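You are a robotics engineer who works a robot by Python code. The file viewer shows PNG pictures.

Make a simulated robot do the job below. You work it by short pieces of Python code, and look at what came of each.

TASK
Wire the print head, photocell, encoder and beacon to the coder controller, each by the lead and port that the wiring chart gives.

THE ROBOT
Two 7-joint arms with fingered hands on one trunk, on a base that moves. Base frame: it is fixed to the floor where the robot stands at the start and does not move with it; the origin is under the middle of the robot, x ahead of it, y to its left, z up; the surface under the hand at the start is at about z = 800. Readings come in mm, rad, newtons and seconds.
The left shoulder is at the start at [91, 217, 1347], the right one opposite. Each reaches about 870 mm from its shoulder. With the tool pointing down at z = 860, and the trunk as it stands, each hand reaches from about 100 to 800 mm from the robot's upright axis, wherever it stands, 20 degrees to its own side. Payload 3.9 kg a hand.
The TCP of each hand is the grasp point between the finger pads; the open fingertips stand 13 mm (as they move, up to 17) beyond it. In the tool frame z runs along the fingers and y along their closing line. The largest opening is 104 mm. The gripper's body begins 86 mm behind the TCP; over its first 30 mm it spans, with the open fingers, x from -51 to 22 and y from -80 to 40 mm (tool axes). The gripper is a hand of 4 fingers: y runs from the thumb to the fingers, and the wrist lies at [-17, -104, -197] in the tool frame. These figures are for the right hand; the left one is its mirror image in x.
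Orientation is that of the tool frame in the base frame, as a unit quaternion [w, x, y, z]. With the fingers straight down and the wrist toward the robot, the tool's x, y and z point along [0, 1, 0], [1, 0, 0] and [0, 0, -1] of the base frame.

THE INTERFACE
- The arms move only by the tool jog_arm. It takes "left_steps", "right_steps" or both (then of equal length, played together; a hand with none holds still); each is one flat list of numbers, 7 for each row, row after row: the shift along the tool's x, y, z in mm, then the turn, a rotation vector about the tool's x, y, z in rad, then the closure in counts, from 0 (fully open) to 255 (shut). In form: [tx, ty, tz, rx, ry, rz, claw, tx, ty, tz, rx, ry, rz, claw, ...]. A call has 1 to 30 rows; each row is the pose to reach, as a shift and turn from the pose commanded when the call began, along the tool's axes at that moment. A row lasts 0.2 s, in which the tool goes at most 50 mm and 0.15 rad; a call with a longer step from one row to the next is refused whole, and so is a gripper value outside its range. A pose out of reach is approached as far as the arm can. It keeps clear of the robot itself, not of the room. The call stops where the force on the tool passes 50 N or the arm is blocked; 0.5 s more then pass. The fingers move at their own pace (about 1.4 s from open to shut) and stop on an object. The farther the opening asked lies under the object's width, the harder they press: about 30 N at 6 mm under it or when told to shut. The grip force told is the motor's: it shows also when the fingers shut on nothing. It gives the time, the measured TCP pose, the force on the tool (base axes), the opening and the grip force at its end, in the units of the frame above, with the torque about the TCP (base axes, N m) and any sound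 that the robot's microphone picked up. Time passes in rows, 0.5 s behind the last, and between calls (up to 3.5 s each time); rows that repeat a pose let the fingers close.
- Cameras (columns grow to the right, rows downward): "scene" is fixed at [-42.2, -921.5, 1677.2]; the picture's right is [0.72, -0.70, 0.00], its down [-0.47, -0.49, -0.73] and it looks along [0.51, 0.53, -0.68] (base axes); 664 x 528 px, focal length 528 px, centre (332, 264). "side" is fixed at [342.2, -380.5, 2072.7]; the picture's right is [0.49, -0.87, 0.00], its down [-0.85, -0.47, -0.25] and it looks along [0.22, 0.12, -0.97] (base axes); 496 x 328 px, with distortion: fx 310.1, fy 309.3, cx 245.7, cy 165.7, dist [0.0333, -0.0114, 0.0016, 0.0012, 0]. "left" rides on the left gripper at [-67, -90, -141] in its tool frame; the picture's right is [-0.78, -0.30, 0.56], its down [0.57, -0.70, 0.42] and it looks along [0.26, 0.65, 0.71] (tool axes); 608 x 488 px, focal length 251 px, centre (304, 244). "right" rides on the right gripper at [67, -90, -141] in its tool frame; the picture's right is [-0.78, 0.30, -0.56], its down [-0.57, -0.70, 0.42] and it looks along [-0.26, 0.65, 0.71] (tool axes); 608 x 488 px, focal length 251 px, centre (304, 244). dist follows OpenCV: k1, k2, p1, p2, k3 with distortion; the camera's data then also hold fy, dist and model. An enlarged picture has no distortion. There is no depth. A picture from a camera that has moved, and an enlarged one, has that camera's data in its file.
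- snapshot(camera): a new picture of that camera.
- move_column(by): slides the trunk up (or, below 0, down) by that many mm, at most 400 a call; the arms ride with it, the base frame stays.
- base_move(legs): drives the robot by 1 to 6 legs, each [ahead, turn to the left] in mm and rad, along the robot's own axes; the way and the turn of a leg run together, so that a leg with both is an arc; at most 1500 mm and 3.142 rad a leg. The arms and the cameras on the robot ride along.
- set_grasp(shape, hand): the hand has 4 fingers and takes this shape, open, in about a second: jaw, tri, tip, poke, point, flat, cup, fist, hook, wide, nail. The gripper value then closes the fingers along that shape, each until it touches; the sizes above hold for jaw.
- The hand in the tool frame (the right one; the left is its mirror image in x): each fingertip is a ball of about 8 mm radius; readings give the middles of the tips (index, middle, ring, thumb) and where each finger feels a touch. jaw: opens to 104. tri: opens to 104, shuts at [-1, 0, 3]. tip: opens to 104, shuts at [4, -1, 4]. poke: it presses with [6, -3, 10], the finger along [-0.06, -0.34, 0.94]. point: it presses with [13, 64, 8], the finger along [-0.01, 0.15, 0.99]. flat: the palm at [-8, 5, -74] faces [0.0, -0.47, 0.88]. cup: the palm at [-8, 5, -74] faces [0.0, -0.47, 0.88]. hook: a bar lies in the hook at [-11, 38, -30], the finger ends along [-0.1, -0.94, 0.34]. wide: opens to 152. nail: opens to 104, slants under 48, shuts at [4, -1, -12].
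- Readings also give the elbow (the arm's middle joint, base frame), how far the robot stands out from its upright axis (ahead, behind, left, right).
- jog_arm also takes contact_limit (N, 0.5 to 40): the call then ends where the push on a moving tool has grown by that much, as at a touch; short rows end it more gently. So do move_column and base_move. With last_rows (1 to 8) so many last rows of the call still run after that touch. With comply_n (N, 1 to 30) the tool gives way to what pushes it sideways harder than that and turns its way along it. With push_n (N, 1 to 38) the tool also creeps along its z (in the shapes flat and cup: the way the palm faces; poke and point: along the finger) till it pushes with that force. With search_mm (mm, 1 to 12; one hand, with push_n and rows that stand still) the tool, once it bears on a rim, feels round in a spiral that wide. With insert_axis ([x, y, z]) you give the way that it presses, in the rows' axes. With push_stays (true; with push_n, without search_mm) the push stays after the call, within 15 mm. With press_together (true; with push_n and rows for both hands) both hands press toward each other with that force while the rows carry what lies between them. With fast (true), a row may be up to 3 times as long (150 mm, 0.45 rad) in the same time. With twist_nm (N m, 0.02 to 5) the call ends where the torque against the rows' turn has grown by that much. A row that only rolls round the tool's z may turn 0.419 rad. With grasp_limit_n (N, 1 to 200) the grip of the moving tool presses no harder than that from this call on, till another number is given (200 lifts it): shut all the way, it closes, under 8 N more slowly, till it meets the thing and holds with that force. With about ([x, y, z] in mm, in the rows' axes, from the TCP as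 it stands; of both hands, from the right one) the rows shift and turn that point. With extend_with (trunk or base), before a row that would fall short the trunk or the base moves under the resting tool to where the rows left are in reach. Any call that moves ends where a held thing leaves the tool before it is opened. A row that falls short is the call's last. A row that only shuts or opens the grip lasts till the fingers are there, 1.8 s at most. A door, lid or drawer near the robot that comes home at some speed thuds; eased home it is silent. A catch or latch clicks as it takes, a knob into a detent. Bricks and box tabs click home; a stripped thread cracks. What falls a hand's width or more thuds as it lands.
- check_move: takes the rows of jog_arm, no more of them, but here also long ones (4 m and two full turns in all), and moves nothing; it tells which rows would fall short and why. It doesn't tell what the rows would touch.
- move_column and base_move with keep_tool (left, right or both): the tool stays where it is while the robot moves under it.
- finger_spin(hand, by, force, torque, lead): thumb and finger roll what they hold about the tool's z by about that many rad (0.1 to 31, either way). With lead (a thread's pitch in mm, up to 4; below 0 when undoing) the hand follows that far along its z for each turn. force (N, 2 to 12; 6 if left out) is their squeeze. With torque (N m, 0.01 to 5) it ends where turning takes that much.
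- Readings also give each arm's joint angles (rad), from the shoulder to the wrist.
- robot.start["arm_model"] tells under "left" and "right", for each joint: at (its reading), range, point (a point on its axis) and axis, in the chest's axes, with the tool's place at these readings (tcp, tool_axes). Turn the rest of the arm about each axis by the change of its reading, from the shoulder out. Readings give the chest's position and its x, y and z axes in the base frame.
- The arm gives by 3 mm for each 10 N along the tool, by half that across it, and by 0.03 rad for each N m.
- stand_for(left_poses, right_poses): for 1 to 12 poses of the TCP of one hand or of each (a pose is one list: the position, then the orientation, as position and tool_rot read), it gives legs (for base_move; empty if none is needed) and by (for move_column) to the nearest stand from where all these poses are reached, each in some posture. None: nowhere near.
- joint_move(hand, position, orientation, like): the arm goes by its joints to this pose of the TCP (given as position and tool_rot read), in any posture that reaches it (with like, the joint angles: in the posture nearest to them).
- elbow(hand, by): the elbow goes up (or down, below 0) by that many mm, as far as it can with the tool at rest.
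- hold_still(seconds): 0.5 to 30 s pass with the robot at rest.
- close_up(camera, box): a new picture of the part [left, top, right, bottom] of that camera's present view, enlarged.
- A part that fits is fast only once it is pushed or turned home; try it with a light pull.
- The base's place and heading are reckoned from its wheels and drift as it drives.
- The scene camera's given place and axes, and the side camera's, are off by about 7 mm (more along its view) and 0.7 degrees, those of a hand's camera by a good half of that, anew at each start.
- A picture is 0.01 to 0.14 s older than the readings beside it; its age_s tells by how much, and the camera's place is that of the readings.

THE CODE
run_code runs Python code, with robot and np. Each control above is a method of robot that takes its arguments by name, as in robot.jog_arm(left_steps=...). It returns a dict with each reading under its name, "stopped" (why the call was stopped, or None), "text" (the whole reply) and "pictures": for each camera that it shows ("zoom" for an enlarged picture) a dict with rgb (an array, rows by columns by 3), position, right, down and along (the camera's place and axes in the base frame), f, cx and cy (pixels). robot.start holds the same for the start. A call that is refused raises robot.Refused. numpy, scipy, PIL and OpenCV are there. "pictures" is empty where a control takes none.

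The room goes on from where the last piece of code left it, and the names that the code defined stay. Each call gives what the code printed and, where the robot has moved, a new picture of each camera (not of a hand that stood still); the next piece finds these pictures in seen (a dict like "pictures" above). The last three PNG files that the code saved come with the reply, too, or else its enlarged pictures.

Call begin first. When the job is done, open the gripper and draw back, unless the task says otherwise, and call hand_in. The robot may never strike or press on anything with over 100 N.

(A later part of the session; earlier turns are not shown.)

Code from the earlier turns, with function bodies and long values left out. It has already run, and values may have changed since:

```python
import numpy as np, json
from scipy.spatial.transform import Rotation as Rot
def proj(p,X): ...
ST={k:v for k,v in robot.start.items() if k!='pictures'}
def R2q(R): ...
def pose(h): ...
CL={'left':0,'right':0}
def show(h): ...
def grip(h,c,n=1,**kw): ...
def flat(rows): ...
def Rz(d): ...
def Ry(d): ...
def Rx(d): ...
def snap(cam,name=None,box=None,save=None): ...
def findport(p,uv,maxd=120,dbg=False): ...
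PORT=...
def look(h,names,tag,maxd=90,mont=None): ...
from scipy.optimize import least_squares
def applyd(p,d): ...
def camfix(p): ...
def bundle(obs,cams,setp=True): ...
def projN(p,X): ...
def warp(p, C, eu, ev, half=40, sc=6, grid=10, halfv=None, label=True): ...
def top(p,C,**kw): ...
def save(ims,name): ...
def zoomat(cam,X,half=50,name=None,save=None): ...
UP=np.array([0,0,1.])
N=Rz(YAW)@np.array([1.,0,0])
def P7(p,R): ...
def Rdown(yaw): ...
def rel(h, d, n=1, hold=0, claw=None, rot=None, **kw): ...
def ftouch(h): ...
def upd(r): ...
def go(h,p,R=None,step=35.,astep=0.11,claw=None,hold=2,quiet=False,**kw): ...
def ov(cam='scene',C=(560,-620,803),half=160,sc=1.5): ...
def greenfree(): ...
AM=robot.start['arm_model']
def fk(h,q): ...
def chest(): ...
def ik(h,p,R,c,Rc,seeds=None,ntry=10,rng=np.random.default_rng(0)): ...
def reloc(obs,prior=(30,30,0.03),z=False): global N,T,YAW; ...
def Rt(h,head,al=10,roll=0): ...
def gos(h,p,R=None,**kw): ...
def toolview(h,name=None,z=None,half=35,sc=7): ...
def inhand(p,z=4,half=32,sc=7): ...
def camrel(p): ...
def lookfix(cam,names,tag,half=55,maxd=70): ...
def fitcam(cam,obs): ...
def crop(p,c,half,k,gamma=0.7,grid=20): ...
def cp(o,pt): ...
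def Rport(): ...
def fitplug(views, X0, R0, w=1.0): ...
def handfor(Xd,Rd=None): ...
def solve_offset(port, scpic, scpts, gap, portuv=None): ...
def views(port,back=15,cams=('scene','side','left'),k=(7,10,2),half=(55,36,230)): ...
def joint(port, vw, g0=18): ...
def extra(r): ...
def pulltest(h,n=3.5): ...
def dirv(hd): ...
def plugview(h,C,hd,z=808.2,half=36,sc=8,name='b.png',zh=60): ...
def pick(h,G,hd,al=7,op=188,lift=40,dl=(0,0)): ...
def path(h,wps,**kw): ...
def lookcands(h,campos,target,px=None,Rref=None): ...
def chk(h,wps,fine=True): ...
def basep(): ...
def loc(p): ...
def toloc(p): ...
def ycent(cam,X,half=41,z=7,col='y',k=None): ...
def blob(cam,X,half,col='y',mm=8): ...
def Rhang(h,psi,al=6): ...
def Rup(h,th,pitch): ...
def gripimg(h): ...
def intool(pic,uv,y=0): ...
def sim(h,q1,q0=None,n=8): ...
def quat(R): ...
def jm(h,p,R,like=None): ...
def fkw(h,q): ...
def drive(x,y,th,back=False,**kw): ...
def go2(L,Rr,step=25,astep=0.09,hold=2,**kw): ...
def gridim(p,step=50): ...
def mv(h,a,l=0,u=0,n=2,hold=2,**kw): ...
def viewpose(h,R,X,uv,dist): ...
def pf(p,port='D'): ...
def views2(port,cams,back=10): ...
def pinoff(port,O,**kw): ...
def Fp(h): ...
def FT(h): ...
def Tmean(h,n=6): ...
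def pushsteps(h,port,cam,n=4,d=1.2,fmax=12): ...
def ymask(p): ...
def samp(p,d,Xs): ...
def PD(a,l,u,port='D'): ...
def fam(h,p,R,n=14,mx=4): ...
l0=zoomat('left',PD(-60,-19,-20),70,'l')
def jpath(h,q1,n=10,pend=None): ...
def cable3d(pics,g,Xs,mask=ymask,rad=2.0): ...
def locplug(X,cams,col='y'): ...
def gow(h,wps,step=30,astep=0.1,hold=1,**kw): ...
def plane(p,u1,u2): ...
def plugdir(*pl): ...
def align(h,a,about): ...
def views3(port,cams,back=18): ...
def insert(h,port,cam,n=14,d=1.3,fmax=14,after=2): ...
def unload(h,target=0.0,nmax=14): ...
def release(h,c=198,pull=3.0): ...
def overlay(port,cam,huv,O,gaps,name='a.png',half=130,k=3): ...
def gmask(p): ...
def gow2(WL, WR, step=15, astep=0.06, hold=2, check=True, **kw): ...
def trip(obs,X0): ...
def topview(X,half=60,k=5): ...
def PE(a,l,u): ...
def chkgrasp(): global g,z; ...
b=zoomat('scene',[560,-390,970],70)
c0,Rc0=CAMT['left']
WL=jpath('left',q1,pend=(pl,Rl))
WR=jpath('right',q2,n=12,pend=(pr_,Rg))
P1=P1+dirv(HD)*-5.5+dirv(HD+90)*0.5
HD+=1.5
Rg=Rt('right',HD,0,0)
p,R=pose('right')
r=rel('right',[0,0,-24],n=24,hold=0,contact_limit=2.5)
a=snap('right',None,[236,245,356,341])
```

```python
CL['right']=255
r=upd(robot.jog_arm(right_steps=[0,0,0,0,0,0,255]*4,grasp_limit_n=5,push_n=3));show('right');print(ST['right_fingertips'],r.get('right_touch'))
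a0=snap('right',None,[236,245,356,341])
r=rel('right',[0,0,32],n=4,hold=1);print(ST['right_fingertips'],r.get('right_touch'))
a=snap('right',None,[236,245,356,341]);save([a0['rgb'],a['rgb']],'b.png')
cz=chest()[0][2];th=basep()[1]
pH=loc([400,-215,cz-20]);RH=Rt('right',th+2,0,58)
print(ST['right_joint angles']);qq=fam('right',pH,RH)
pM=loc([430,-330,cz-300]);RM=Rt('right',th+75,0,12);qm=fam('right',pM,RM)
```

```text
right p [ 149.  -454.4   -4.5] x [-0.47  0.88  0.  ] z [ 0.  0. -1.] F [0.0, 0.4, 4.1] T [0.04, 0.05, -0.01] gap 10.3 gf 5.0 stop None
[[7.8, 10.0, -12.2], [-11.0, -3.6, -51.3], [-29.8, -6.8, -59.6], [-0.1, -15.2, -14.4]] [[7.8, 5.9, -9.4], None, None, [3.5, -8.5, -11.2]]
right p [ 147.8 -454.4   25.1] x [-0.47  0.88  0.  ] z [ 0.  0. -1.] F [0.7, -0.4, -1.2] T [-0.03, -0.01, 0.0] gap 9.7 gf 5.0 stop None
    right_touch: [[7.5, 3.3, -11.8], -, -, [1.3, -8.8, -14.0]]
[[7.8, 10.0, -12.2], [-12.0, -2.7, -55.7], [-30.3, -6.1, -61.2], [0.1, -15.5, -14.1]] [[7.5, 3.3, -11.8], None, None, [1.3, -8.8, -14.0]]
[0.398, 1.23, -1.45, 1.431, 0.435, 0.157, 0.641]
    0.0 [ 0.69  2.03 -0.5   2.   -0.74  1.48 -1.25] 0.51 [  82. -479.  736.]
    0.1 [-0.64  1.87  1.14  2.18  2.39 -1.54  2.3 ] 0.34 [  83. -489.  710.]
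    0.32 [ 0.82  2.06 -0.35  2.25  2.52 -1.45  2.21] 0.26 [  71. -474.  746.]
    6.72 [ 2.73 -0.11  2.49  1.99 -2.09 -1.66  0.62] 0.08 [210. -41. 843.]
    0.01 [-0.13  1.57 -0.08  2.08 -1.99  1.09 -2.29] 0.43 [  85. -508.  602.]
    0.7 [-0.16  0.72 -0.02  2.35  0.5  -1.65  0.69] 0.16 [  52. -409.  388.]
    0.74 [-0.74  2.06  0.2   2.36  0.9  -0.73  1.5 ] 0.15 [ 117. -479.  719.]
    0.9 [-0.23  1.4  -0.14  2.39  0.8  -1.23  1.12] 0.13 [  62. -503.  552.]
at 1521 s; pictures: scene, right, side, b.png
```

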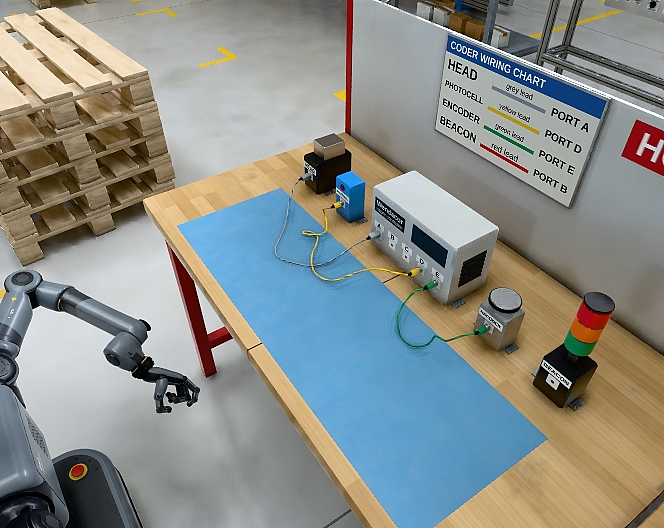

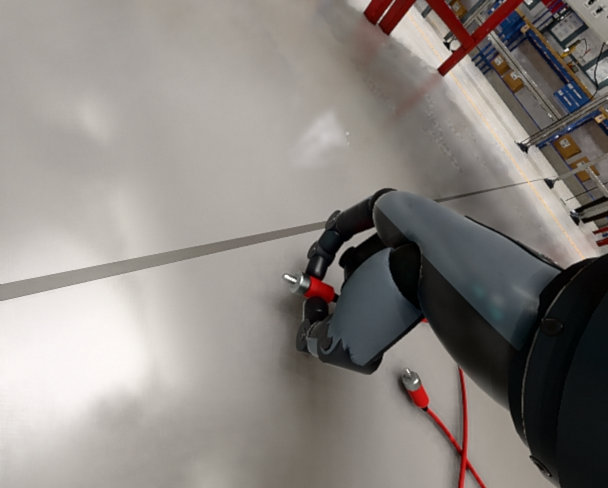

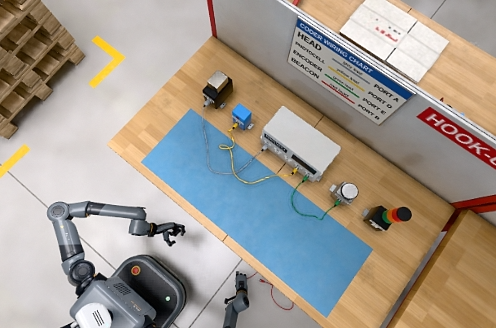

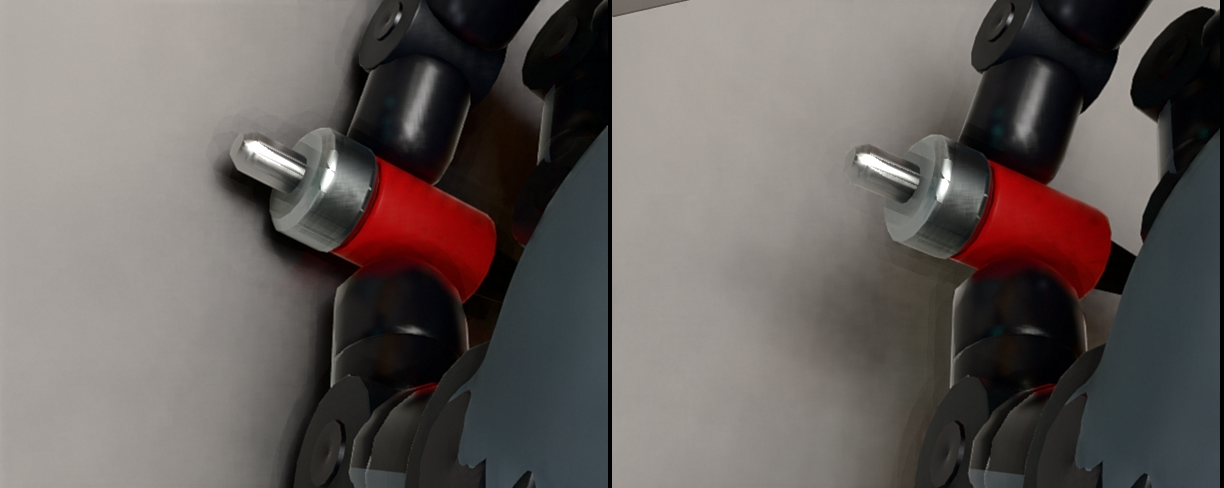

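```python
W=jpath('right',qq[0],n=12,pend=(pH,RH))
for w in W: print(toloc(w[0]).round(),round((w[0]-PORT['D'])@N),(Rz(-th)@w[1][:,0]).round(2),(Rz(-th)@w[1][:,2]).round(2))
print(chk('right',W))
```

```text
[ 493. -363.   86.] -497 [-0.76  0.63 -0.18] [ 0.22 -0.01 -0.97]
[ 535. -353.  153.] -455 [-0.81  0.43 -0.39] [ 0.44  0.01 -0.9 ]
[ 566. -340.  223.] -425 [-0.77  0.2  -0.61] [ 0.63  0.06 -0.77]
[ 584. -322.  293.] -407 [-0.62 -0.03 -0.78] [ 0.77  0.15 -0.62]
[ 589. -302.  360.] -402 [-0.39 -0.24 -0.89] [ 0.85  0.28 -0.45]
[ 582. -280.  421.] -409 [-0.11 -0.42 -0.9 ] [ 0.85  0.43 -0.3 ]
[ 564. -257.  473.] -427 [ 0.19 -0.52 -0.83] [ 0.79  0.59 -0.19]
[ 537. -237.  515.] -454 [ 0.48 -0.55 -0.68] [ 0.66  0.74 -0.14]
[ 505. -221.  546.] -487 [ 0.72 -0.5  -0.49] [ 0.49  0.86 -0.15]
[ 470. -211.  567.] -522 [ 0.88 -0.37 -0.29] [ 0.31  0.92 -0.23]
[ 434. -209.  579.] -558 [ 0.98 -0.18 -0.11] [ 0.13  0.92 -0.37]
[ 400. -215.  586.] -592 [1.   0.03 0.  ] [-0.03  0.85 -0.53]
right hand would fall short: row 19, 20, 21, 22, 23, 24 (row 19: joint 2, 7 at its end (1 is at the shoulder); short by 9.0 mm and 2.391 rad; another posture of the arm reaches the last pose; with extend_with the robot looks for a place from which the rows are in reach)
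at 1521 s; pictures: scene, side
```

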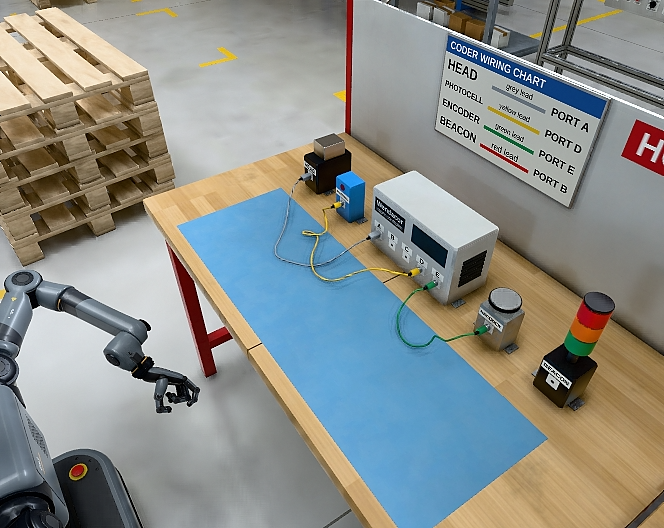

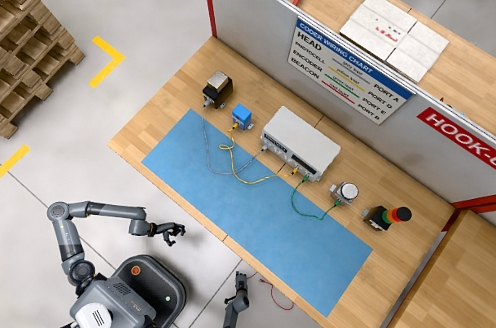

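```python
def simcart(h,W,step=20,astep=0.08):
    # local numerical tracking to foresee the joints
    q=np.array(ST[h+'_joint angles']);c,Rc=chest();lo,hi=np.array(AM[h]['range']).T
    for p,R in W:
        pa,Ra=fkw(h,q);rv=Rot.from_matrix(Ra.T@R).as_rotvec();n=max(1,int(max(np.linalg.norm(p-pa)/step,np.linalg.norm(rv)/astep)))
        for k in range(1,n+1):
            pt=Rc.T@(pa+(p-pa)*k/n-c);Rt_=Rc.T@Ra@Rot.from_rotvec(rv*k/n).as_matrix();q0=q.copy()
            def res(x):
                pp,RR,_=fk(h,x);return np.concatenate([pp-pt,300*Rot.from_matrix(Rt_.T@RR).as_rotvec(),2*(x-q0)])
            q=least_squares(res,np.clip(q,lo+1e-3,hi-1e-3),bounds=(lo,hi),max_nfev=15).x
        print(toloc(p).round(),q.round(2),np.minimum(q-lo,hi-q).min().round(2))
W=[(loc([430,-365,100]),Rt('right',th+105,0,3)),(loc([420,-350,180]),Rt('right',th+65,0,10)),(loc([410,-320,300]),Rt('right',th+30,0,25)),(loc([405,-265,450]),Rt('right',th+10,0,43)),(pH,RH)]
simcart('right',W);print(chk('right',W))
```

```text
[ 430. -365.  100.] [ 0.    1.36 -0.92  1.83  0.29 -0.31  0.95] 0.68
[ 420. -350.  180.] [-0.08  1.4  -0.68  2.17  0.4  -0.99  1.5 ] 0.34
[ 410. -320.  300.] [ 0.01  1.53 -0.34  2.37  1.1  -1.44  1.91] 0.14
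[ 405. -265.  450.] [ 0.04  1.54  0.19  2.37  1.8  -1.69  2.23] 0.15
[ 400. -215.  586.] [ 0.29  1.58  0.35  2.25  2.26 -1.75  2.48] 0.26
every row is in reach
at 1521 s; pictures: scene, side
```

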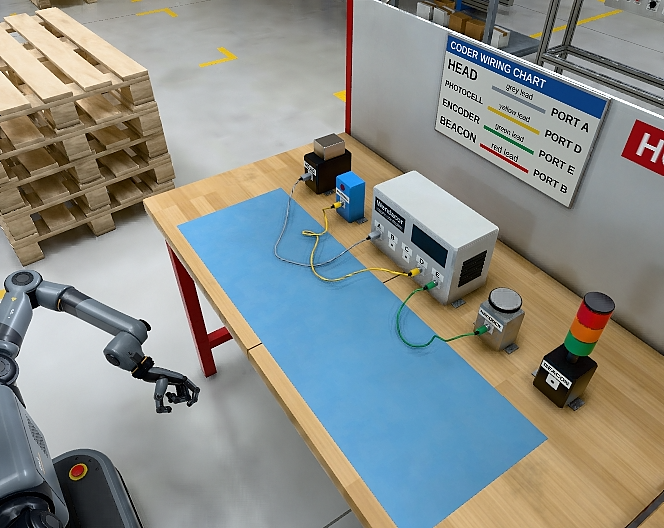

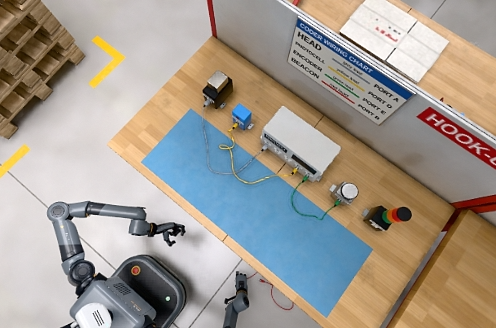

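```python
pH=loc([410,-200,cz-30]);RH=Rt('right',th+170,0,-30)
W=[(loc([430,-360,120]),Rt('right',th+135,0,-3)),(loc([420,-300,320]),Rt('right',th+152,0,-15)),(pH,RH)]
W2=[(pH+loc([0,-110,-50])-basep()[0],RH),(pH+loc([0,-150,-150])-basep()[0],RH),(pH+loc([0,-100,-260])-basep()[0],RH)]
simcart('right',W+W2);print(chk('right',W),chk('right',W+W2))
```

```text
[ 430. -360.  120.] [ 0.52  1.52 -1.54  1.74  0.33  0.22  0.72] 0.78
[ 420. -300.  320.] [ 0.78  1.94 -1.56  2.06 -0.02  0.59  1.04] 0.45
[ 410. -200.  576.] [ 1.05  2.09 -1.22  2.15 -0.    1.03  1.46] 0.36
[ 410. -310.  526.] [ 0.96  2.11 -1.37  1.91  0.01  1.27  1.21] 0.46
[ 410. -350.  426.] [ 0.85  1.97 -1.51  1.77  0.02  1.28  0.97] 0.59
[ 410. -300.  316.] [ 0.75  1.76 -1.59  1.79  0.05  1.06  0.78] 0.72
every row is in reach every row is in reach
at 1521 s; pictures: scene, side
```

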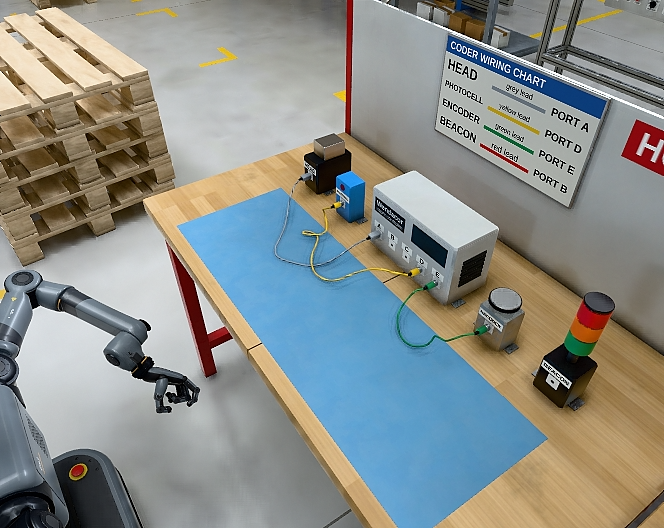

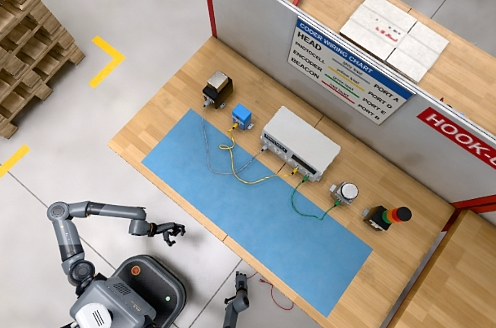

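```python
r=grip('right',255,n=1,grasp_limit_n=7)
r=gow('right',W,step=20,astep=0.06,hold=2)
print(ST['right_fingertips'],ST['right_touch'])
def rmask(p):
    im=p['rgb'].astype(int);return ((im[...,0]>im[...,1]+35)&(im[...,0]>im[...,2]+35)).astype(np.uint8)
def findcord(cams,C,zs,half=70,rr=70):
    pics=[zoomat(c,C,{'side':41,'scene':55}.get(c,half)) for c in cams]
    g=np.mgrid[-rr:rr:1.5,-rr:rr:1.5,zs[0]:zs[-1]+20:4.].reshape(3,-1).T;Xs=np.array([C[0],C[1],0])+g
    pts=cable3d(pics,Xs,Xs,rmask);out={}
    for z0 in zs:
        k=pts[(pts[:,2]>=z0)&(pts[:,2]<z0+20)]
        if len(k): out[z0]=k.mean(0);print(z0,k.mean(0).round(1),toloc(k.mean(0)).round(),k.std(0).round(1),len(k))
    return out,pics
C=loc([435,-200,450])
out,pics=findcord(['left','right'],C,list(range(380,540,20)),half=80)
save([p_['rgb'] for p_ in pics],'a.png')
```

```text
right p [ 144.6 -282.3  576.5] x [-0.94  0.34  0.  ] z [ 0.17  0.47 -0.86] F [0.4, 0.2, 0.0] T [-0.01, 0.03, -0.01] gap 8.8 gf 7.2 stop None
   q [1.08, 2.094, -1.248, 2.152, -0.003, 1.031, 1.464] ['time_s: 1528.8', 'stops so far: 1']
[[8.0, 9.0, -12.0], [-10.4, -2.1, -56.7], [-30.0, -3.8, -64.4], [0.5, -14.0, -12.3]] [[7.7, 4.0, -11.8], None, None, [1.2, -9.3, -13.8]]
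380 [ 208.  -306.2  391.3] [ 476. -217.  391.] [4.5 3.2 4.3] 118
400 [ 203.9 -306.7  408.4] [ 472. -218.  408.] [6.7 5.3 5.6] 268
420 [ 201.5 -305.   428.3] [ 469. -217.  428.] [7.6 6.  5.6] 305
440 [ 212.3 -293.8  448.8] [ 478. -204.  449.] [14.8 11.2  5.5] 593
460 [ 209.8 -293.1  466.5] [ 475. -203.  467.] [14.6 10.6  5.3] 501
480 [ 200.  -297.3  487.8] [ 466. -209.  488.] [9.1 6.8 5.6] 305
500 [ 198.1 -296.3  506.3] [ 464. -208.  506.] [7.4 5.5 5.3] 208
520 [ 198.9 -293.3  520. ] [ 465. -205.  520.] [0.7 1.1 0. ] 5
at 1529 s; pictures: scene, right, side, a.png
```

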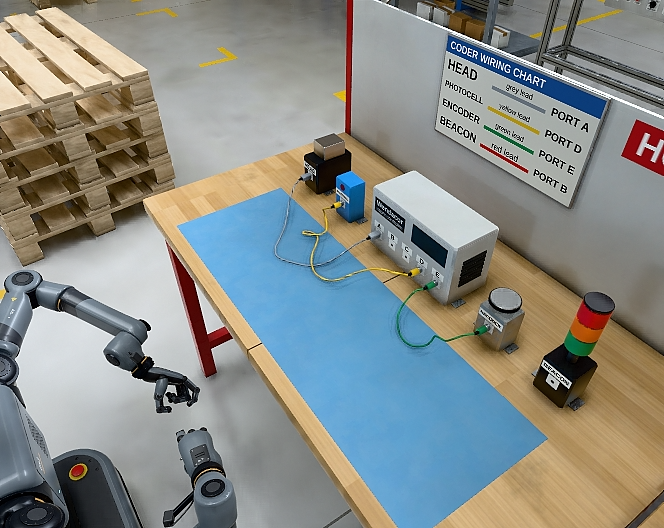

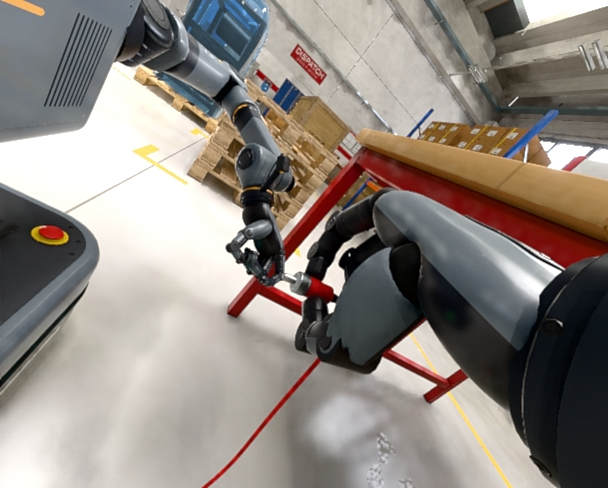

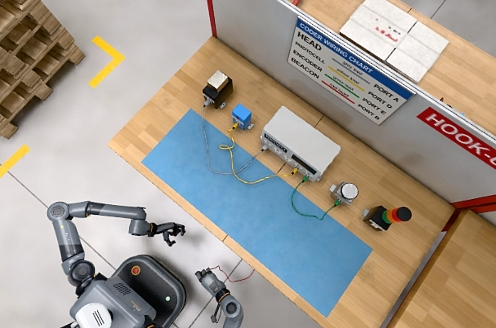

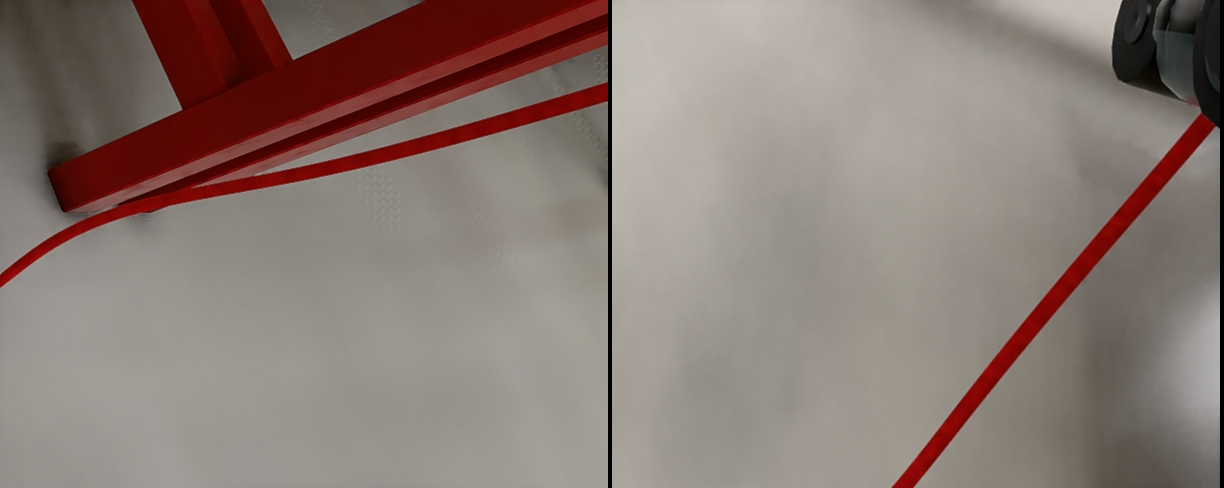

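```python
def cordline(p1,a1,b1,p2,a2,b2,zs):
    n1,n2=plane(p1,a1,b1),plane(p2,a2,b2);c1,c2=camfix(p1)['position'],camfix(p2)['position']
    print('angle',np.degrees(np.arccos(abs(n1@n2))).round(1))
    out=[np.linalg.solve(np.array([n1,n2,UP]),[n1@c1,n2@c2,z]) for z in zs]
    for x in out: print(x.round(1),toloc(x).round(),proj(camfix(p1),x).round(),proj(camfix(p2),x).round())
    return out
o=cordline(pics[0],(300,174),(600,94),pics[1],(291,487),(594,122),[420,450,480,510])
```

```text
angle 51.4
[ 189.3 -316.   420. ] [ 459. -229.  420.] [214. 197.] [313. 460.]
[ 186.7 -313.4  450. ] [ 456. -227.  450.] [321. 168.] [375. 385.]
[ 184.1 -310.9  480. ] [ 453. -225.  480.] [452. 133.] [442. 305.]
[ 181.4 -308.3  510. ] [ 450. -223.  510.] [616.  90.] [515. 217.]
at 1529 s; pictures: none, as the robot has not moved
```

```python
def hpts(h,p,R):
    s=1 if h=='right' else -1
    P=[(4,0,-10,16),(8,35,-35,14),(0,-35,-35,14),(-12,40,-65,22),(-30,20,-60,22),(-5,-50,-80,22),(-12,-15,-100,42),(-15,-55,-145,40),(67,-90,-141,26),(35,-85,-150,14),(-17,-104,-197,55)]
    return [(p+R@np.array([s*a,b,c]),r_) for a,b,c,r_ in P]
def hclear(L,Rr):
    return min((np.linalg.norm(a-b)-ra-rb,i,j) for i,(a,ra) in enumerate(hpts('left',*L)) for j,(b,rb) in enumerate(hpts('right',*Rr)))
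Xc=np.array([185.6,-312.3,464.])
for hd_,al_,ro_ in((-90,75,0),(-80,75,0),(-70,70,0),(-70,60,0),(-80,65,5),(-90,55,20)):
    R_=Rt('left',th+hd_,al_,ro_);pg=Xc-R_@np.array([-4,0,-32.]);pa=pg-dirv(th+hd_)*100
    print(hd_,al_,ro_,np.round(hclear((pg,R_),pose('right'))),chk('left',[(pa,R_),(pg,R_)])[:120])
```

```text
-90 75 0 [45.  8.  0.] every row is in reach
-80 75 0 [40.  8.  0.] every row is in reach
-70 70 0 [30.  8.  0.] every row is in reach
-70 60 0 [16.  8.  0.] every row is in reach
-80 65 5 [16.  8.  0.] every row is in reach
-90 55 20 [-12.   8.   1.] every row is in reach
at 1533 s; pictures: scene, side
```

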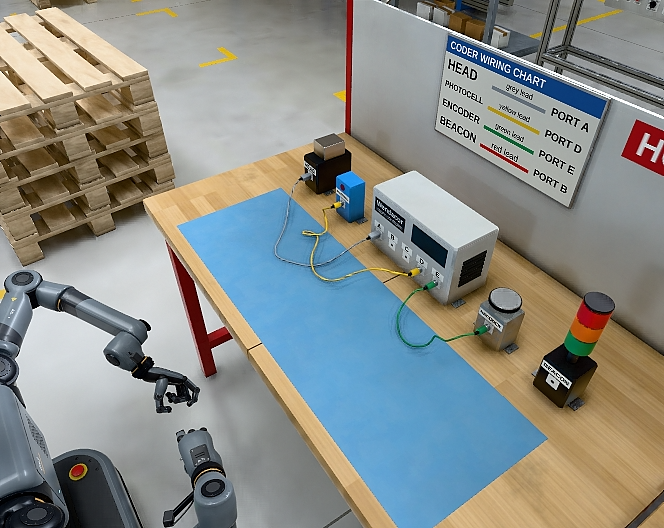

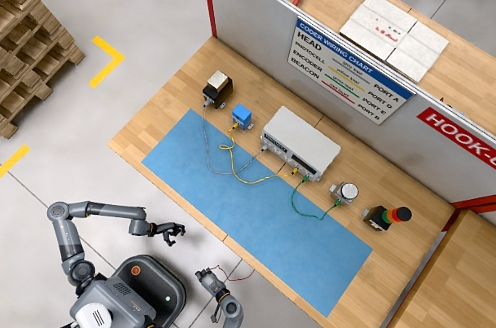

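```python
Rl=Rt('left',th-85,73,0);pg=Xc-Rl@np.array([-4,0,-30.]);ap=dirv(th-85)
r=gow('left',[(pg-ap*110,Rl),(pg-ap*45,Rl)],step=30,astep=0.1,hold=2)
l=snap('left',None,[224,200,404,344]);rr=zoomat('right',Xc,70)
save([gridim(l),gridim(rr)],'a.png');print(ST['right_touch'],ST['right_fingertips'][0],ST['right_fingertips'][3])
print(proj(camfix(l),Xc),proj(camfix(rr),Xc))
```

```text
left p [ 186.7 -296.7  451.2] x [ 0.02  0.29 -0.96] z [-0.08 -0.95 -0.29] F [-0.6, -0.2, 0.4] T [-0.02, 0.0, -0.02] gap 40.0 gf 0.1 stop None
   q [0.045, -0.113, -0.562, 2.018, -2.854, 0.819, -2.077] ['time_s: 1537.8', 'stops so far: 1']
[[6.5, 4.5, -11.9], None, None, [1.9, -8.9, -13.4]] [8.0, 9.0, -12.0] [0.5, -14.0, -12.3]
[366.63 274.56] [304.67 244.66]
at 1538 s; pictures: scene, left, side, a.png
```

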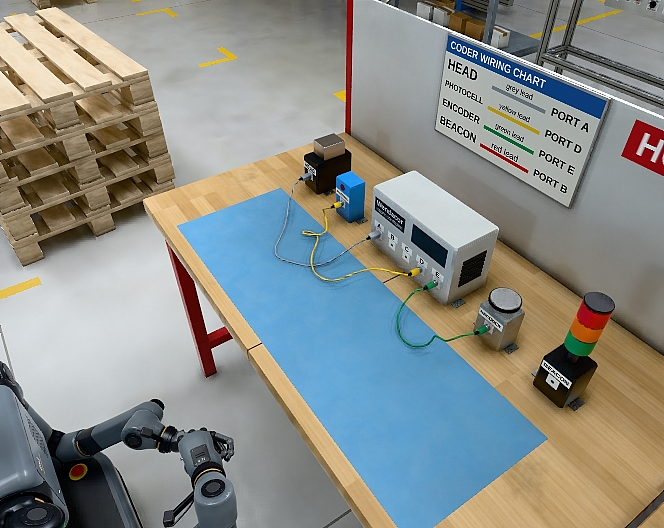

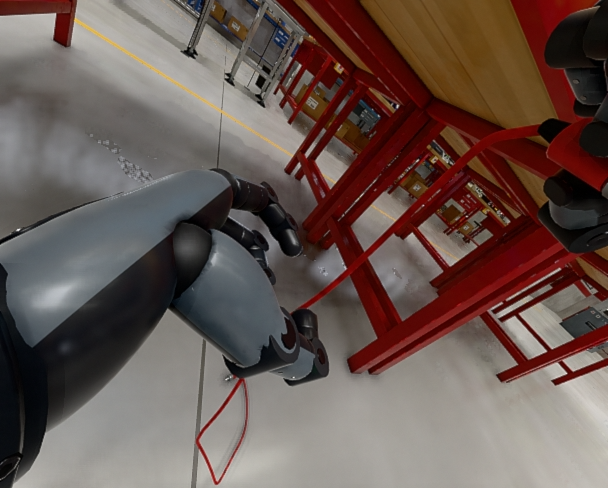

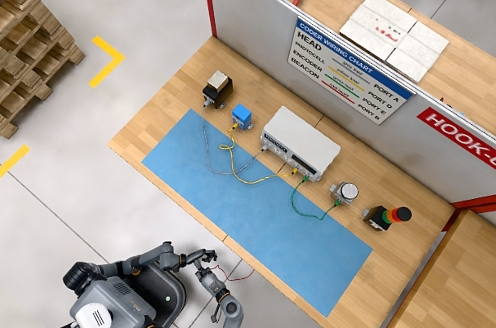

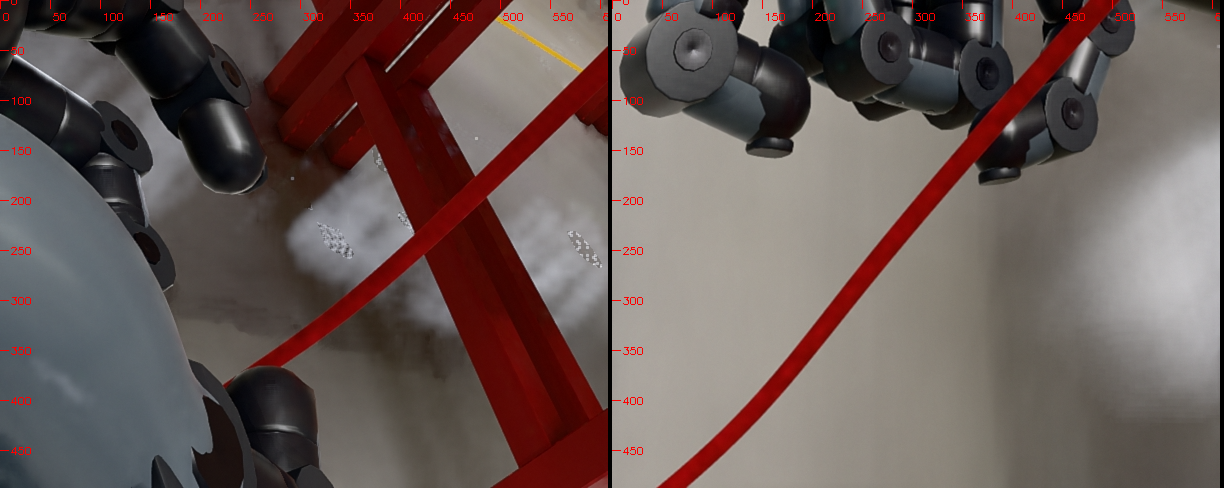

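```python
print(toloc(ST['left_elbow']))
o=cordline(l,(320,324),(450,219),rr,(200,340),(350,160),[464])
Xc=o[0];pg=Xc-Rl@np.array([-4,0,-30.])
r=gos('left',pg,Rl,step=12,hold=1)
l0=snap('left',None,[224,200,404,344])
r=grip('left',255,n=2,grasp_limit_n=4);show('left');print(ST['left_fingertips'],ST['left_touch'],ST['right_touch'])
l=snap('left',None,[224,200,404,344]);rr=zoomat('right',Xc,70)
save([l0['rgb'],l['rgb']],'a.png');save([rr['rgb']],'b.png')
```

```text
[108.34 178.49 321.8 ]
angle 80.2
[ 182.4 -310.1  464. ] [ 451. -225.  464.] [366. 287.] [290. 232.]
Traceback (most recent call last):
  File "code274", line 4, in <module>
    r=gos('left',pg,Rl,step=12,hold=1)
  File "code36", line 6, in gos
    if not t.startswith('every'): raise RuntimeError(t)
                                  ^^^^^^^^^^^^^^^^^^^^^
RuntimeError: left hand would fall short: row 1, 2 (row 1: the arm would meet the robot's body; short by 21.0 mm and 0.0 rad; another posture of the arm reaches the last pose; with extend_with the robot looks for a place from which the rows are in reach)
at 1541 s; pictures: scene, side
```

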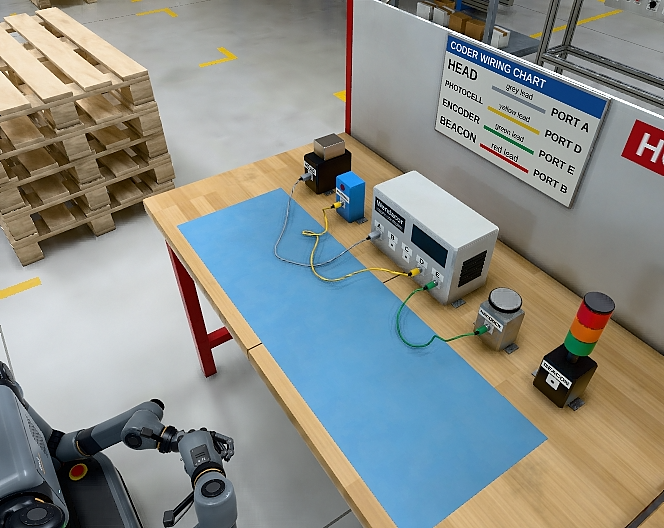

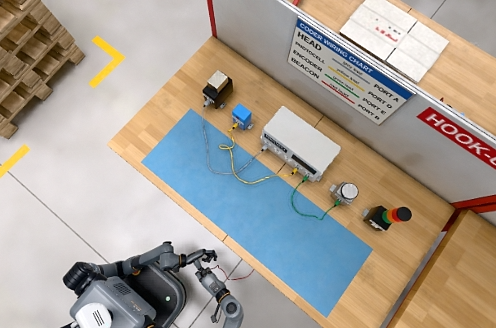

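```python
r=upd(robot.elbow(hand='left',by=260));print(r['stopped'],toloc(ST['left_elbow']),ST['left_joint angles']);show('left')
print(chk('left',[(pg,Rl)]));print(ST['right_touch'])
```

```text
None [109.55 179.1  320.8 ] [0.045, -0.113, -0.564, 2.018, -2.854, 0.819, -2.075]
left p [ 186.3 -296.7  451.3] x [ 0.03  0.28 -0.96] z [-0.08 -0.95 -0.29] F [-1.3, -0.1, -1.2] T [-0.03, 0.01, 0.0] gap 40.0 gf 0.0 stop None
left hand would fall short: row 1, 2 (row 1: the arm would meet the robot's body; short by 21.0 mm and 0.0 rad; another posture of the arm reaches the last pose; with extend_with the robot looks for a place from which the rows are in reach)
[[7.1, 3.8, -11.5], None, None, [2.4, -9.3, -13.3]]
at 1542 s; pictures: scene, side
```

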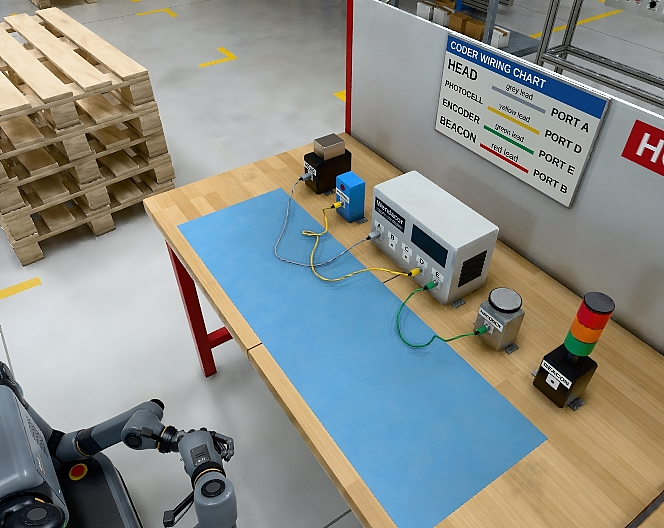

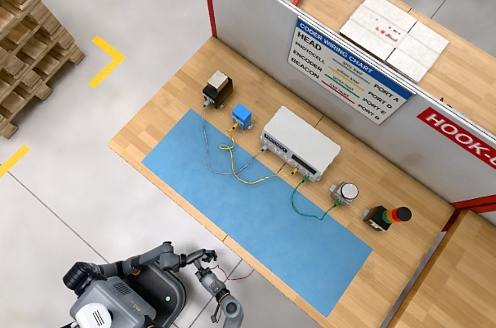

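```python
pL,RL=pose('left');tg=pL+RL@np.array([-4,0,-30.]);d=tg-Xc;d[2]=0;print(d)
pR,RR=pose('right');print(hclear((pL,RL),(pR+1.15*d,RR)))
r=gos('right',pR+1.15*d,RR,step=8,hold=4)
l=snap('left',None,[224,200,404,344]);rr=zoomat('right',tg,70)
save([gridim(l),gridim(rr)],'a.png');print(proj(camfix(l),tg),proj(camfix(rr),tg),ST['right_touch'])
```

```text
[ 6.17 40.96  0.  ]
(np.float64(39.92897582810255), 8, 0)
right p [ 150.4 -234.2  575.5] x [-0.94  0.33  0.  ] z [ 0.17  0.47 -0.86] F [-0.6, 0.2, 0.7] T [0.03, 0.01, 0.0] gap 8.5 gf 6.8 stop None
[195.13 238.67] [305.41 243.89] [[7.9, 3.5, -12.3], None, None, [1.8, -9.0, -13.4]]
at 1544 s; pictures: scene, right, side, a.png
```

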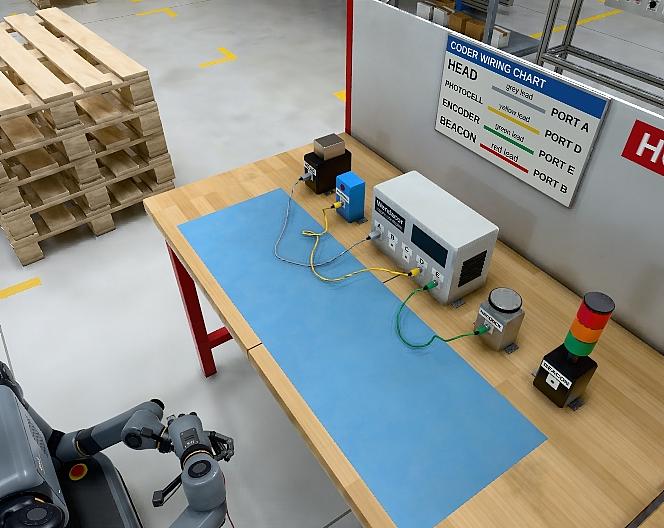

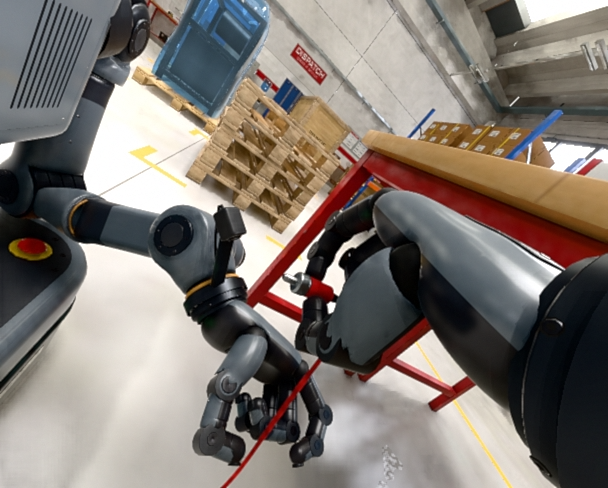

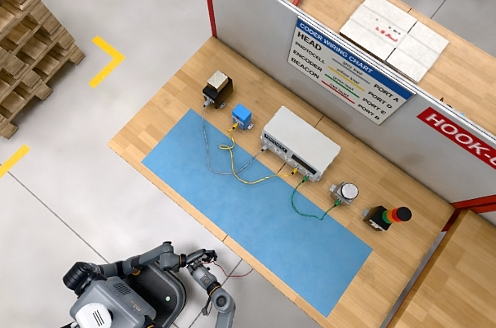

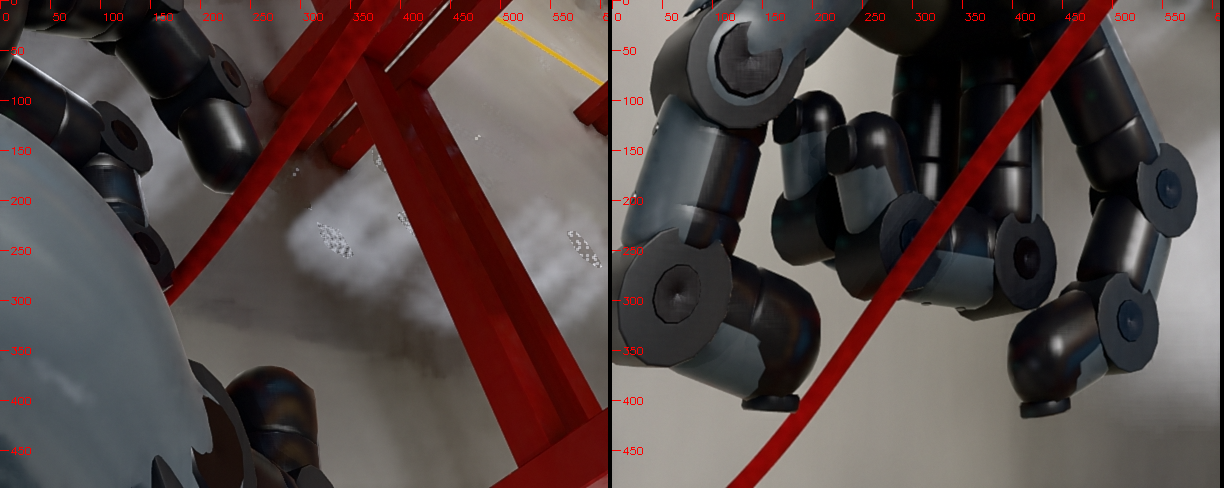

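```python
r=grip('left',255,n=2,grasp_limit_n=4);show('left');print(ST['left_fingertips'],ST['left_touch'],ST['right_touch'])
rr=zoomat('right',tg,70);save([rr['rgb']],'a.png')
pL,RL=pose('left');pR,RR=pose('right');print(toloc(tg),toloc(pR),np.linalg.norm(pR-tg))
WL=[];WR=[]
c0=toloc(tg);r0=toloc(pR)-c0
for s in np.linspace(0,1,10)[1:]:
    ph=np.radians(-5+135*s);c=c0+np.array([0,120*s,130*s]);R=Rt('left',th-85,73-33*s,15*s)
    WL.append((loc(c)-R@np.array([-4,0,-30+6*s]),R))
    rad=112+4*s
    WR.append((loc(c+np.array([r0[0],-rad*np.sin(ph),rad*np.cos(ph)])),Rt('right',th+170,0,-30-8*s)))
print([round(hclear(a,b)[0]) for a,b in zip(WL,WR)]);print(chk('left',WL),chk('right',WR))
```

```text
left p [ 186.3 -296.7  451.3] x [ 0.03  0.28 -0.96] z [-0.08 -0.95 -0.29] F [0.8, -0.4, 1.3] T [0.06, 0.01, -0.02] gap 0.0 gf 0.0 stop None
Traceback (most recent call last):
  File "code277", line 1, in <module>
    r=grip('left',255,n=2,grasp_limit_n=4);show('left');print(ST['left_fingertips'],ST['left_touch'],ST['right_touch'])
                                                                                    ~~^^^^^^^^^^^^^^
KeyError: 'left_touch'
at 1550 s; pictures: scene, left, side
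```

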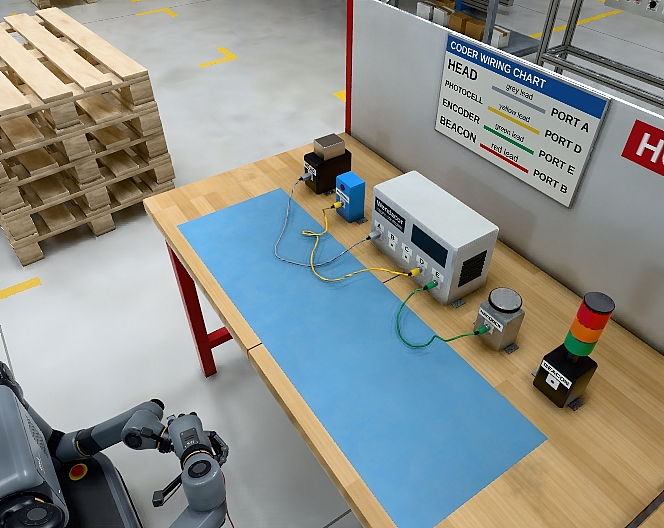

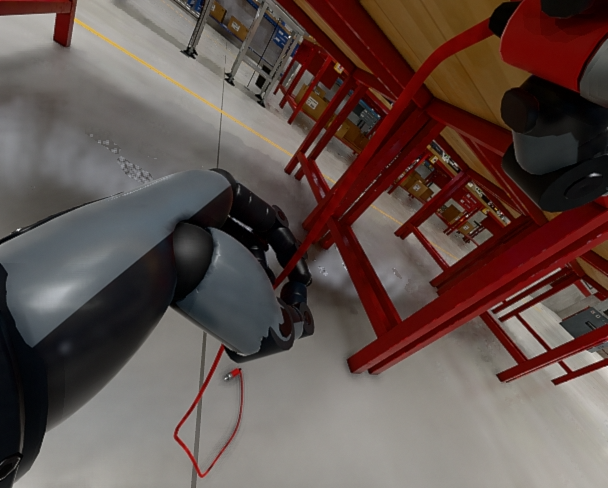

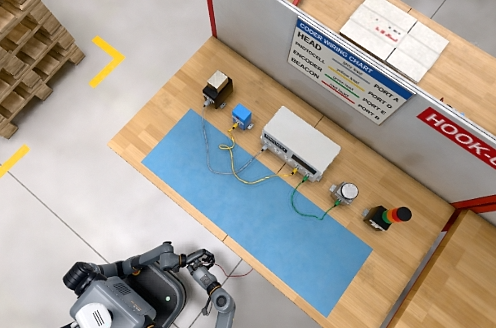

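```python
pL,RL=pose('left');pR,RR=pose('right');print(toloc(tg),toloc(pR),np.linalg.norm(pR-tg))
WL=[];WR=[]
c0=toloc(tg);r0=toloc(pR)-c0
for s in np.linspace(0,1,10)[1:]:
    ph=np.radians(-3+133*s);c=c0+np.array([-10*s,130*s,130*s]);R=Rt('left',th-85,73-33*s,15*s)
    WL.append((loc(c)-R@np.array([-4,0,-30+6*s]),R))
    rad=116+2*s
    WR.append((loc(c+np.array([r0[0],-rad*np.sin(ph),rad*np.cos(ph)])),Rt('right',th+170,0,-30-8*s)))
print([round(hclear(a,b)[0]) for a,b in zip(WL,WR)]);print(chk('left',WL),chk('right',WR))
simcart('left',WL[2::3]);simcart('right',WR[2::3]);print(toloc(ST['right_elbow']))
```

```text
[ 450.49 -183.36  463.72] [ 407.06 -155.2   575.5 ] 123.1837915461381
[72, 84, 95, 97, 94, 90, 84, 71, 59]
every row is in reach every row is in reach
[ 448. -163.  490.] [ 0.3  -0.01 -0.46  2.17 -2.83  1.29 -1.89] 0.03
[ 442. -115.  531.] [ 0.52 -0.02 -0.28  2.2  -2.74  1.73 -1.91] 0.12
[436. -66. 573.] [ 0.84  0.17 -0.18  2.1  -2.44  2.01 -1.79] 0.0
[ 404. -217.  595.] [ 1.09  2.14 -1.26  2.13  0.06  1.1   1.43] 0.38
[ 400. -214.  559.] [ 1.05  2.14 -1.35  2.18  0.11  1.06  1.28] 0.33
[ 397. -144.  518.] [ 1.03  2.02 -1.4   2.34  0.16  0.81  1.14] 0.18
[  74.63 -484.23  718.  ]
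at 1554 s; pictures: scene, side
```

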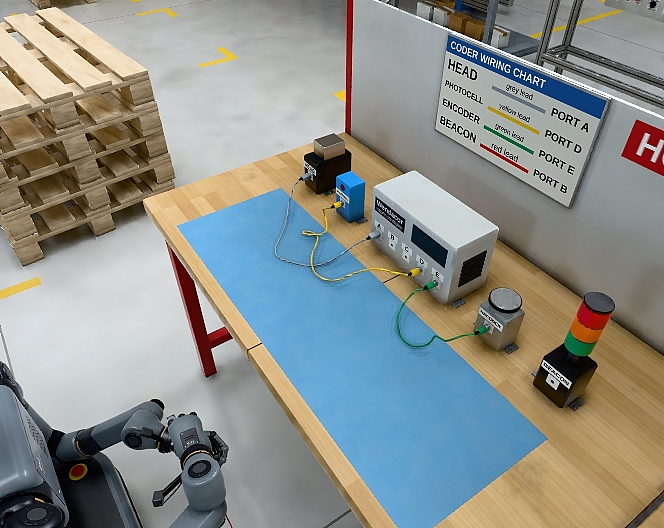

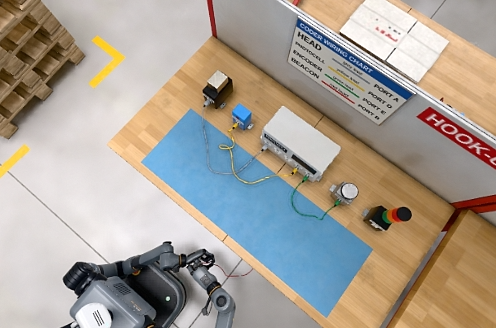

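```python
r=gow2(WL,WR,step=12,astep=0.05)
print(ST['right_touch'],ST['left_joint angles'],toloc(ST['left_elbow']))
ring=pose('left')[0]+pose('left')[1]@np.array([-4,0,-24.])
a=zoomat('scene',ring-UP*40,60);b=zoomat('side',ring-UP*40,41);save([a['rgb'],b['rgb']],'a.png')
```

```text
Traceback (most recent call last):
  File "code279", line 1, in <module>
    r=gow2(WL,WR,step=12,astep=0.05)
  File "code210", line 20, in gow2
    if not t.startswith('every'): raise RuntimeError(str(j)+t[:400])
                                  ^^^^^^^^^^^^^^^^^^^^^^^^^^^^^^^^^^
RuntimeError: 0left hand would fall short: row 1 (row 1: the arm would meet the robot's body; short by 4.0 mm and 0.017 rad; another posture of the arm reaches the last pose; with extend_with the robot looks for a place from which the rows are in reach)
left fingertips at the last pose, as now bent (base frame): [[200.0, -150.0, 587.0], [204.0, -109.0, 610.0], [200.0, -89.0, 604.0], [190.0, -142.0, 586.0]]
right
at 1558 s; pictures: scene, side
```

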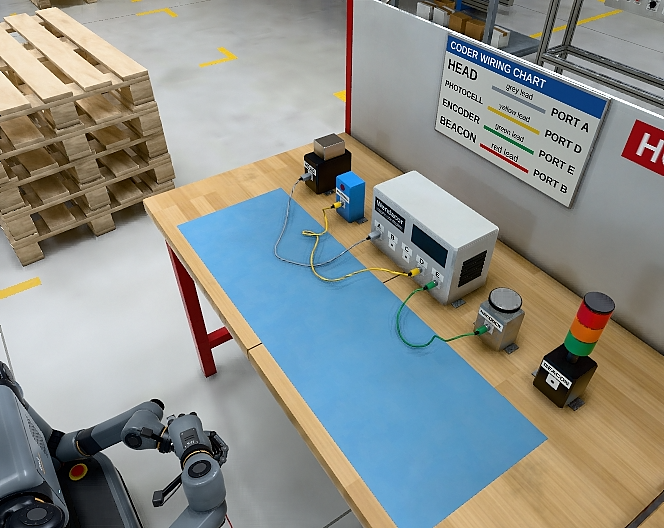

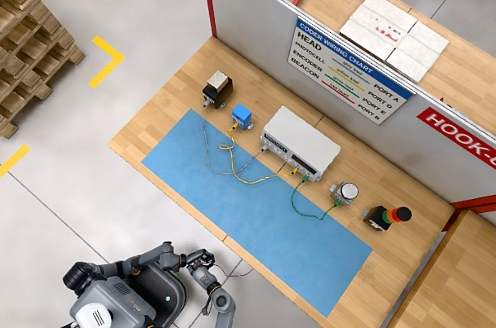

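```python
r=gow2(WL[:1],WR[:1],step=40,astep=0.12,hold=0)
r=gow2(WL[1:],WR[1:],step=14,astep=0.06)
print(ST['right_touch'],ST['left_joint angles'],toloc(ST['left_elbow']))
ring=pose('left')[0]+pose('left')[1]@np.array([-4,0,-24.])
a=zoomat('scene',ring-UP*40,60);b=zoomat('side',ring-UP*40,41);save([a['rgb'],b['rgb']],'a.png')
```

```text
left p [ 186.3 -281.   464.6] x [-0.01  0.36 -0.93] z [-0.08 -0.93 -0.36] F [-0.1, 0.9, -0.2] T [0.0, 0.01, -0.04] gap 0.0 gf 4.1 stop None
right p [ 143.6 -270.4  594.2] x [-0.94  0.34 -0.  ] z [ 0.17  0.48 -0.86] F [1.5, -0.1, 0.0] T [-0.03, -0.01, 0.0] gap 8.5 gf 7.3 stop None
['time_s: 1562.4', 'stops so far: 1']
left p [ 194.9 -151.3  573.2] x [-0.1   0.78 -0.62] z [-0.25 -0.62 -0.74] F [-0.2, 0.3, 0.1] T [0.0, 0.02, 0.02] gap 0.0 gf 3.8 stop None
right p [ 142.7 -221.   517.3] x [-0.94  0.33 -0.  ] z [ 0.2   0.58 -0.79] F [0.4, 0.4, 0.0] T [0.02, 0.02, 0.0] gap 8.5 gf 6.8 stop None
['time_s: 1566.4', 'stops so far: 1']
[[5.7, 3.8, -11.8], None, None, [2.3, -9.7, -12.6]] [0.956, 0.49, -0.333, 2.073, -2.149, 1.787, -1.583] [340.79 305.9  493.6 ]
at 1567 s; pictures: scene, right, left, side, a.png
```

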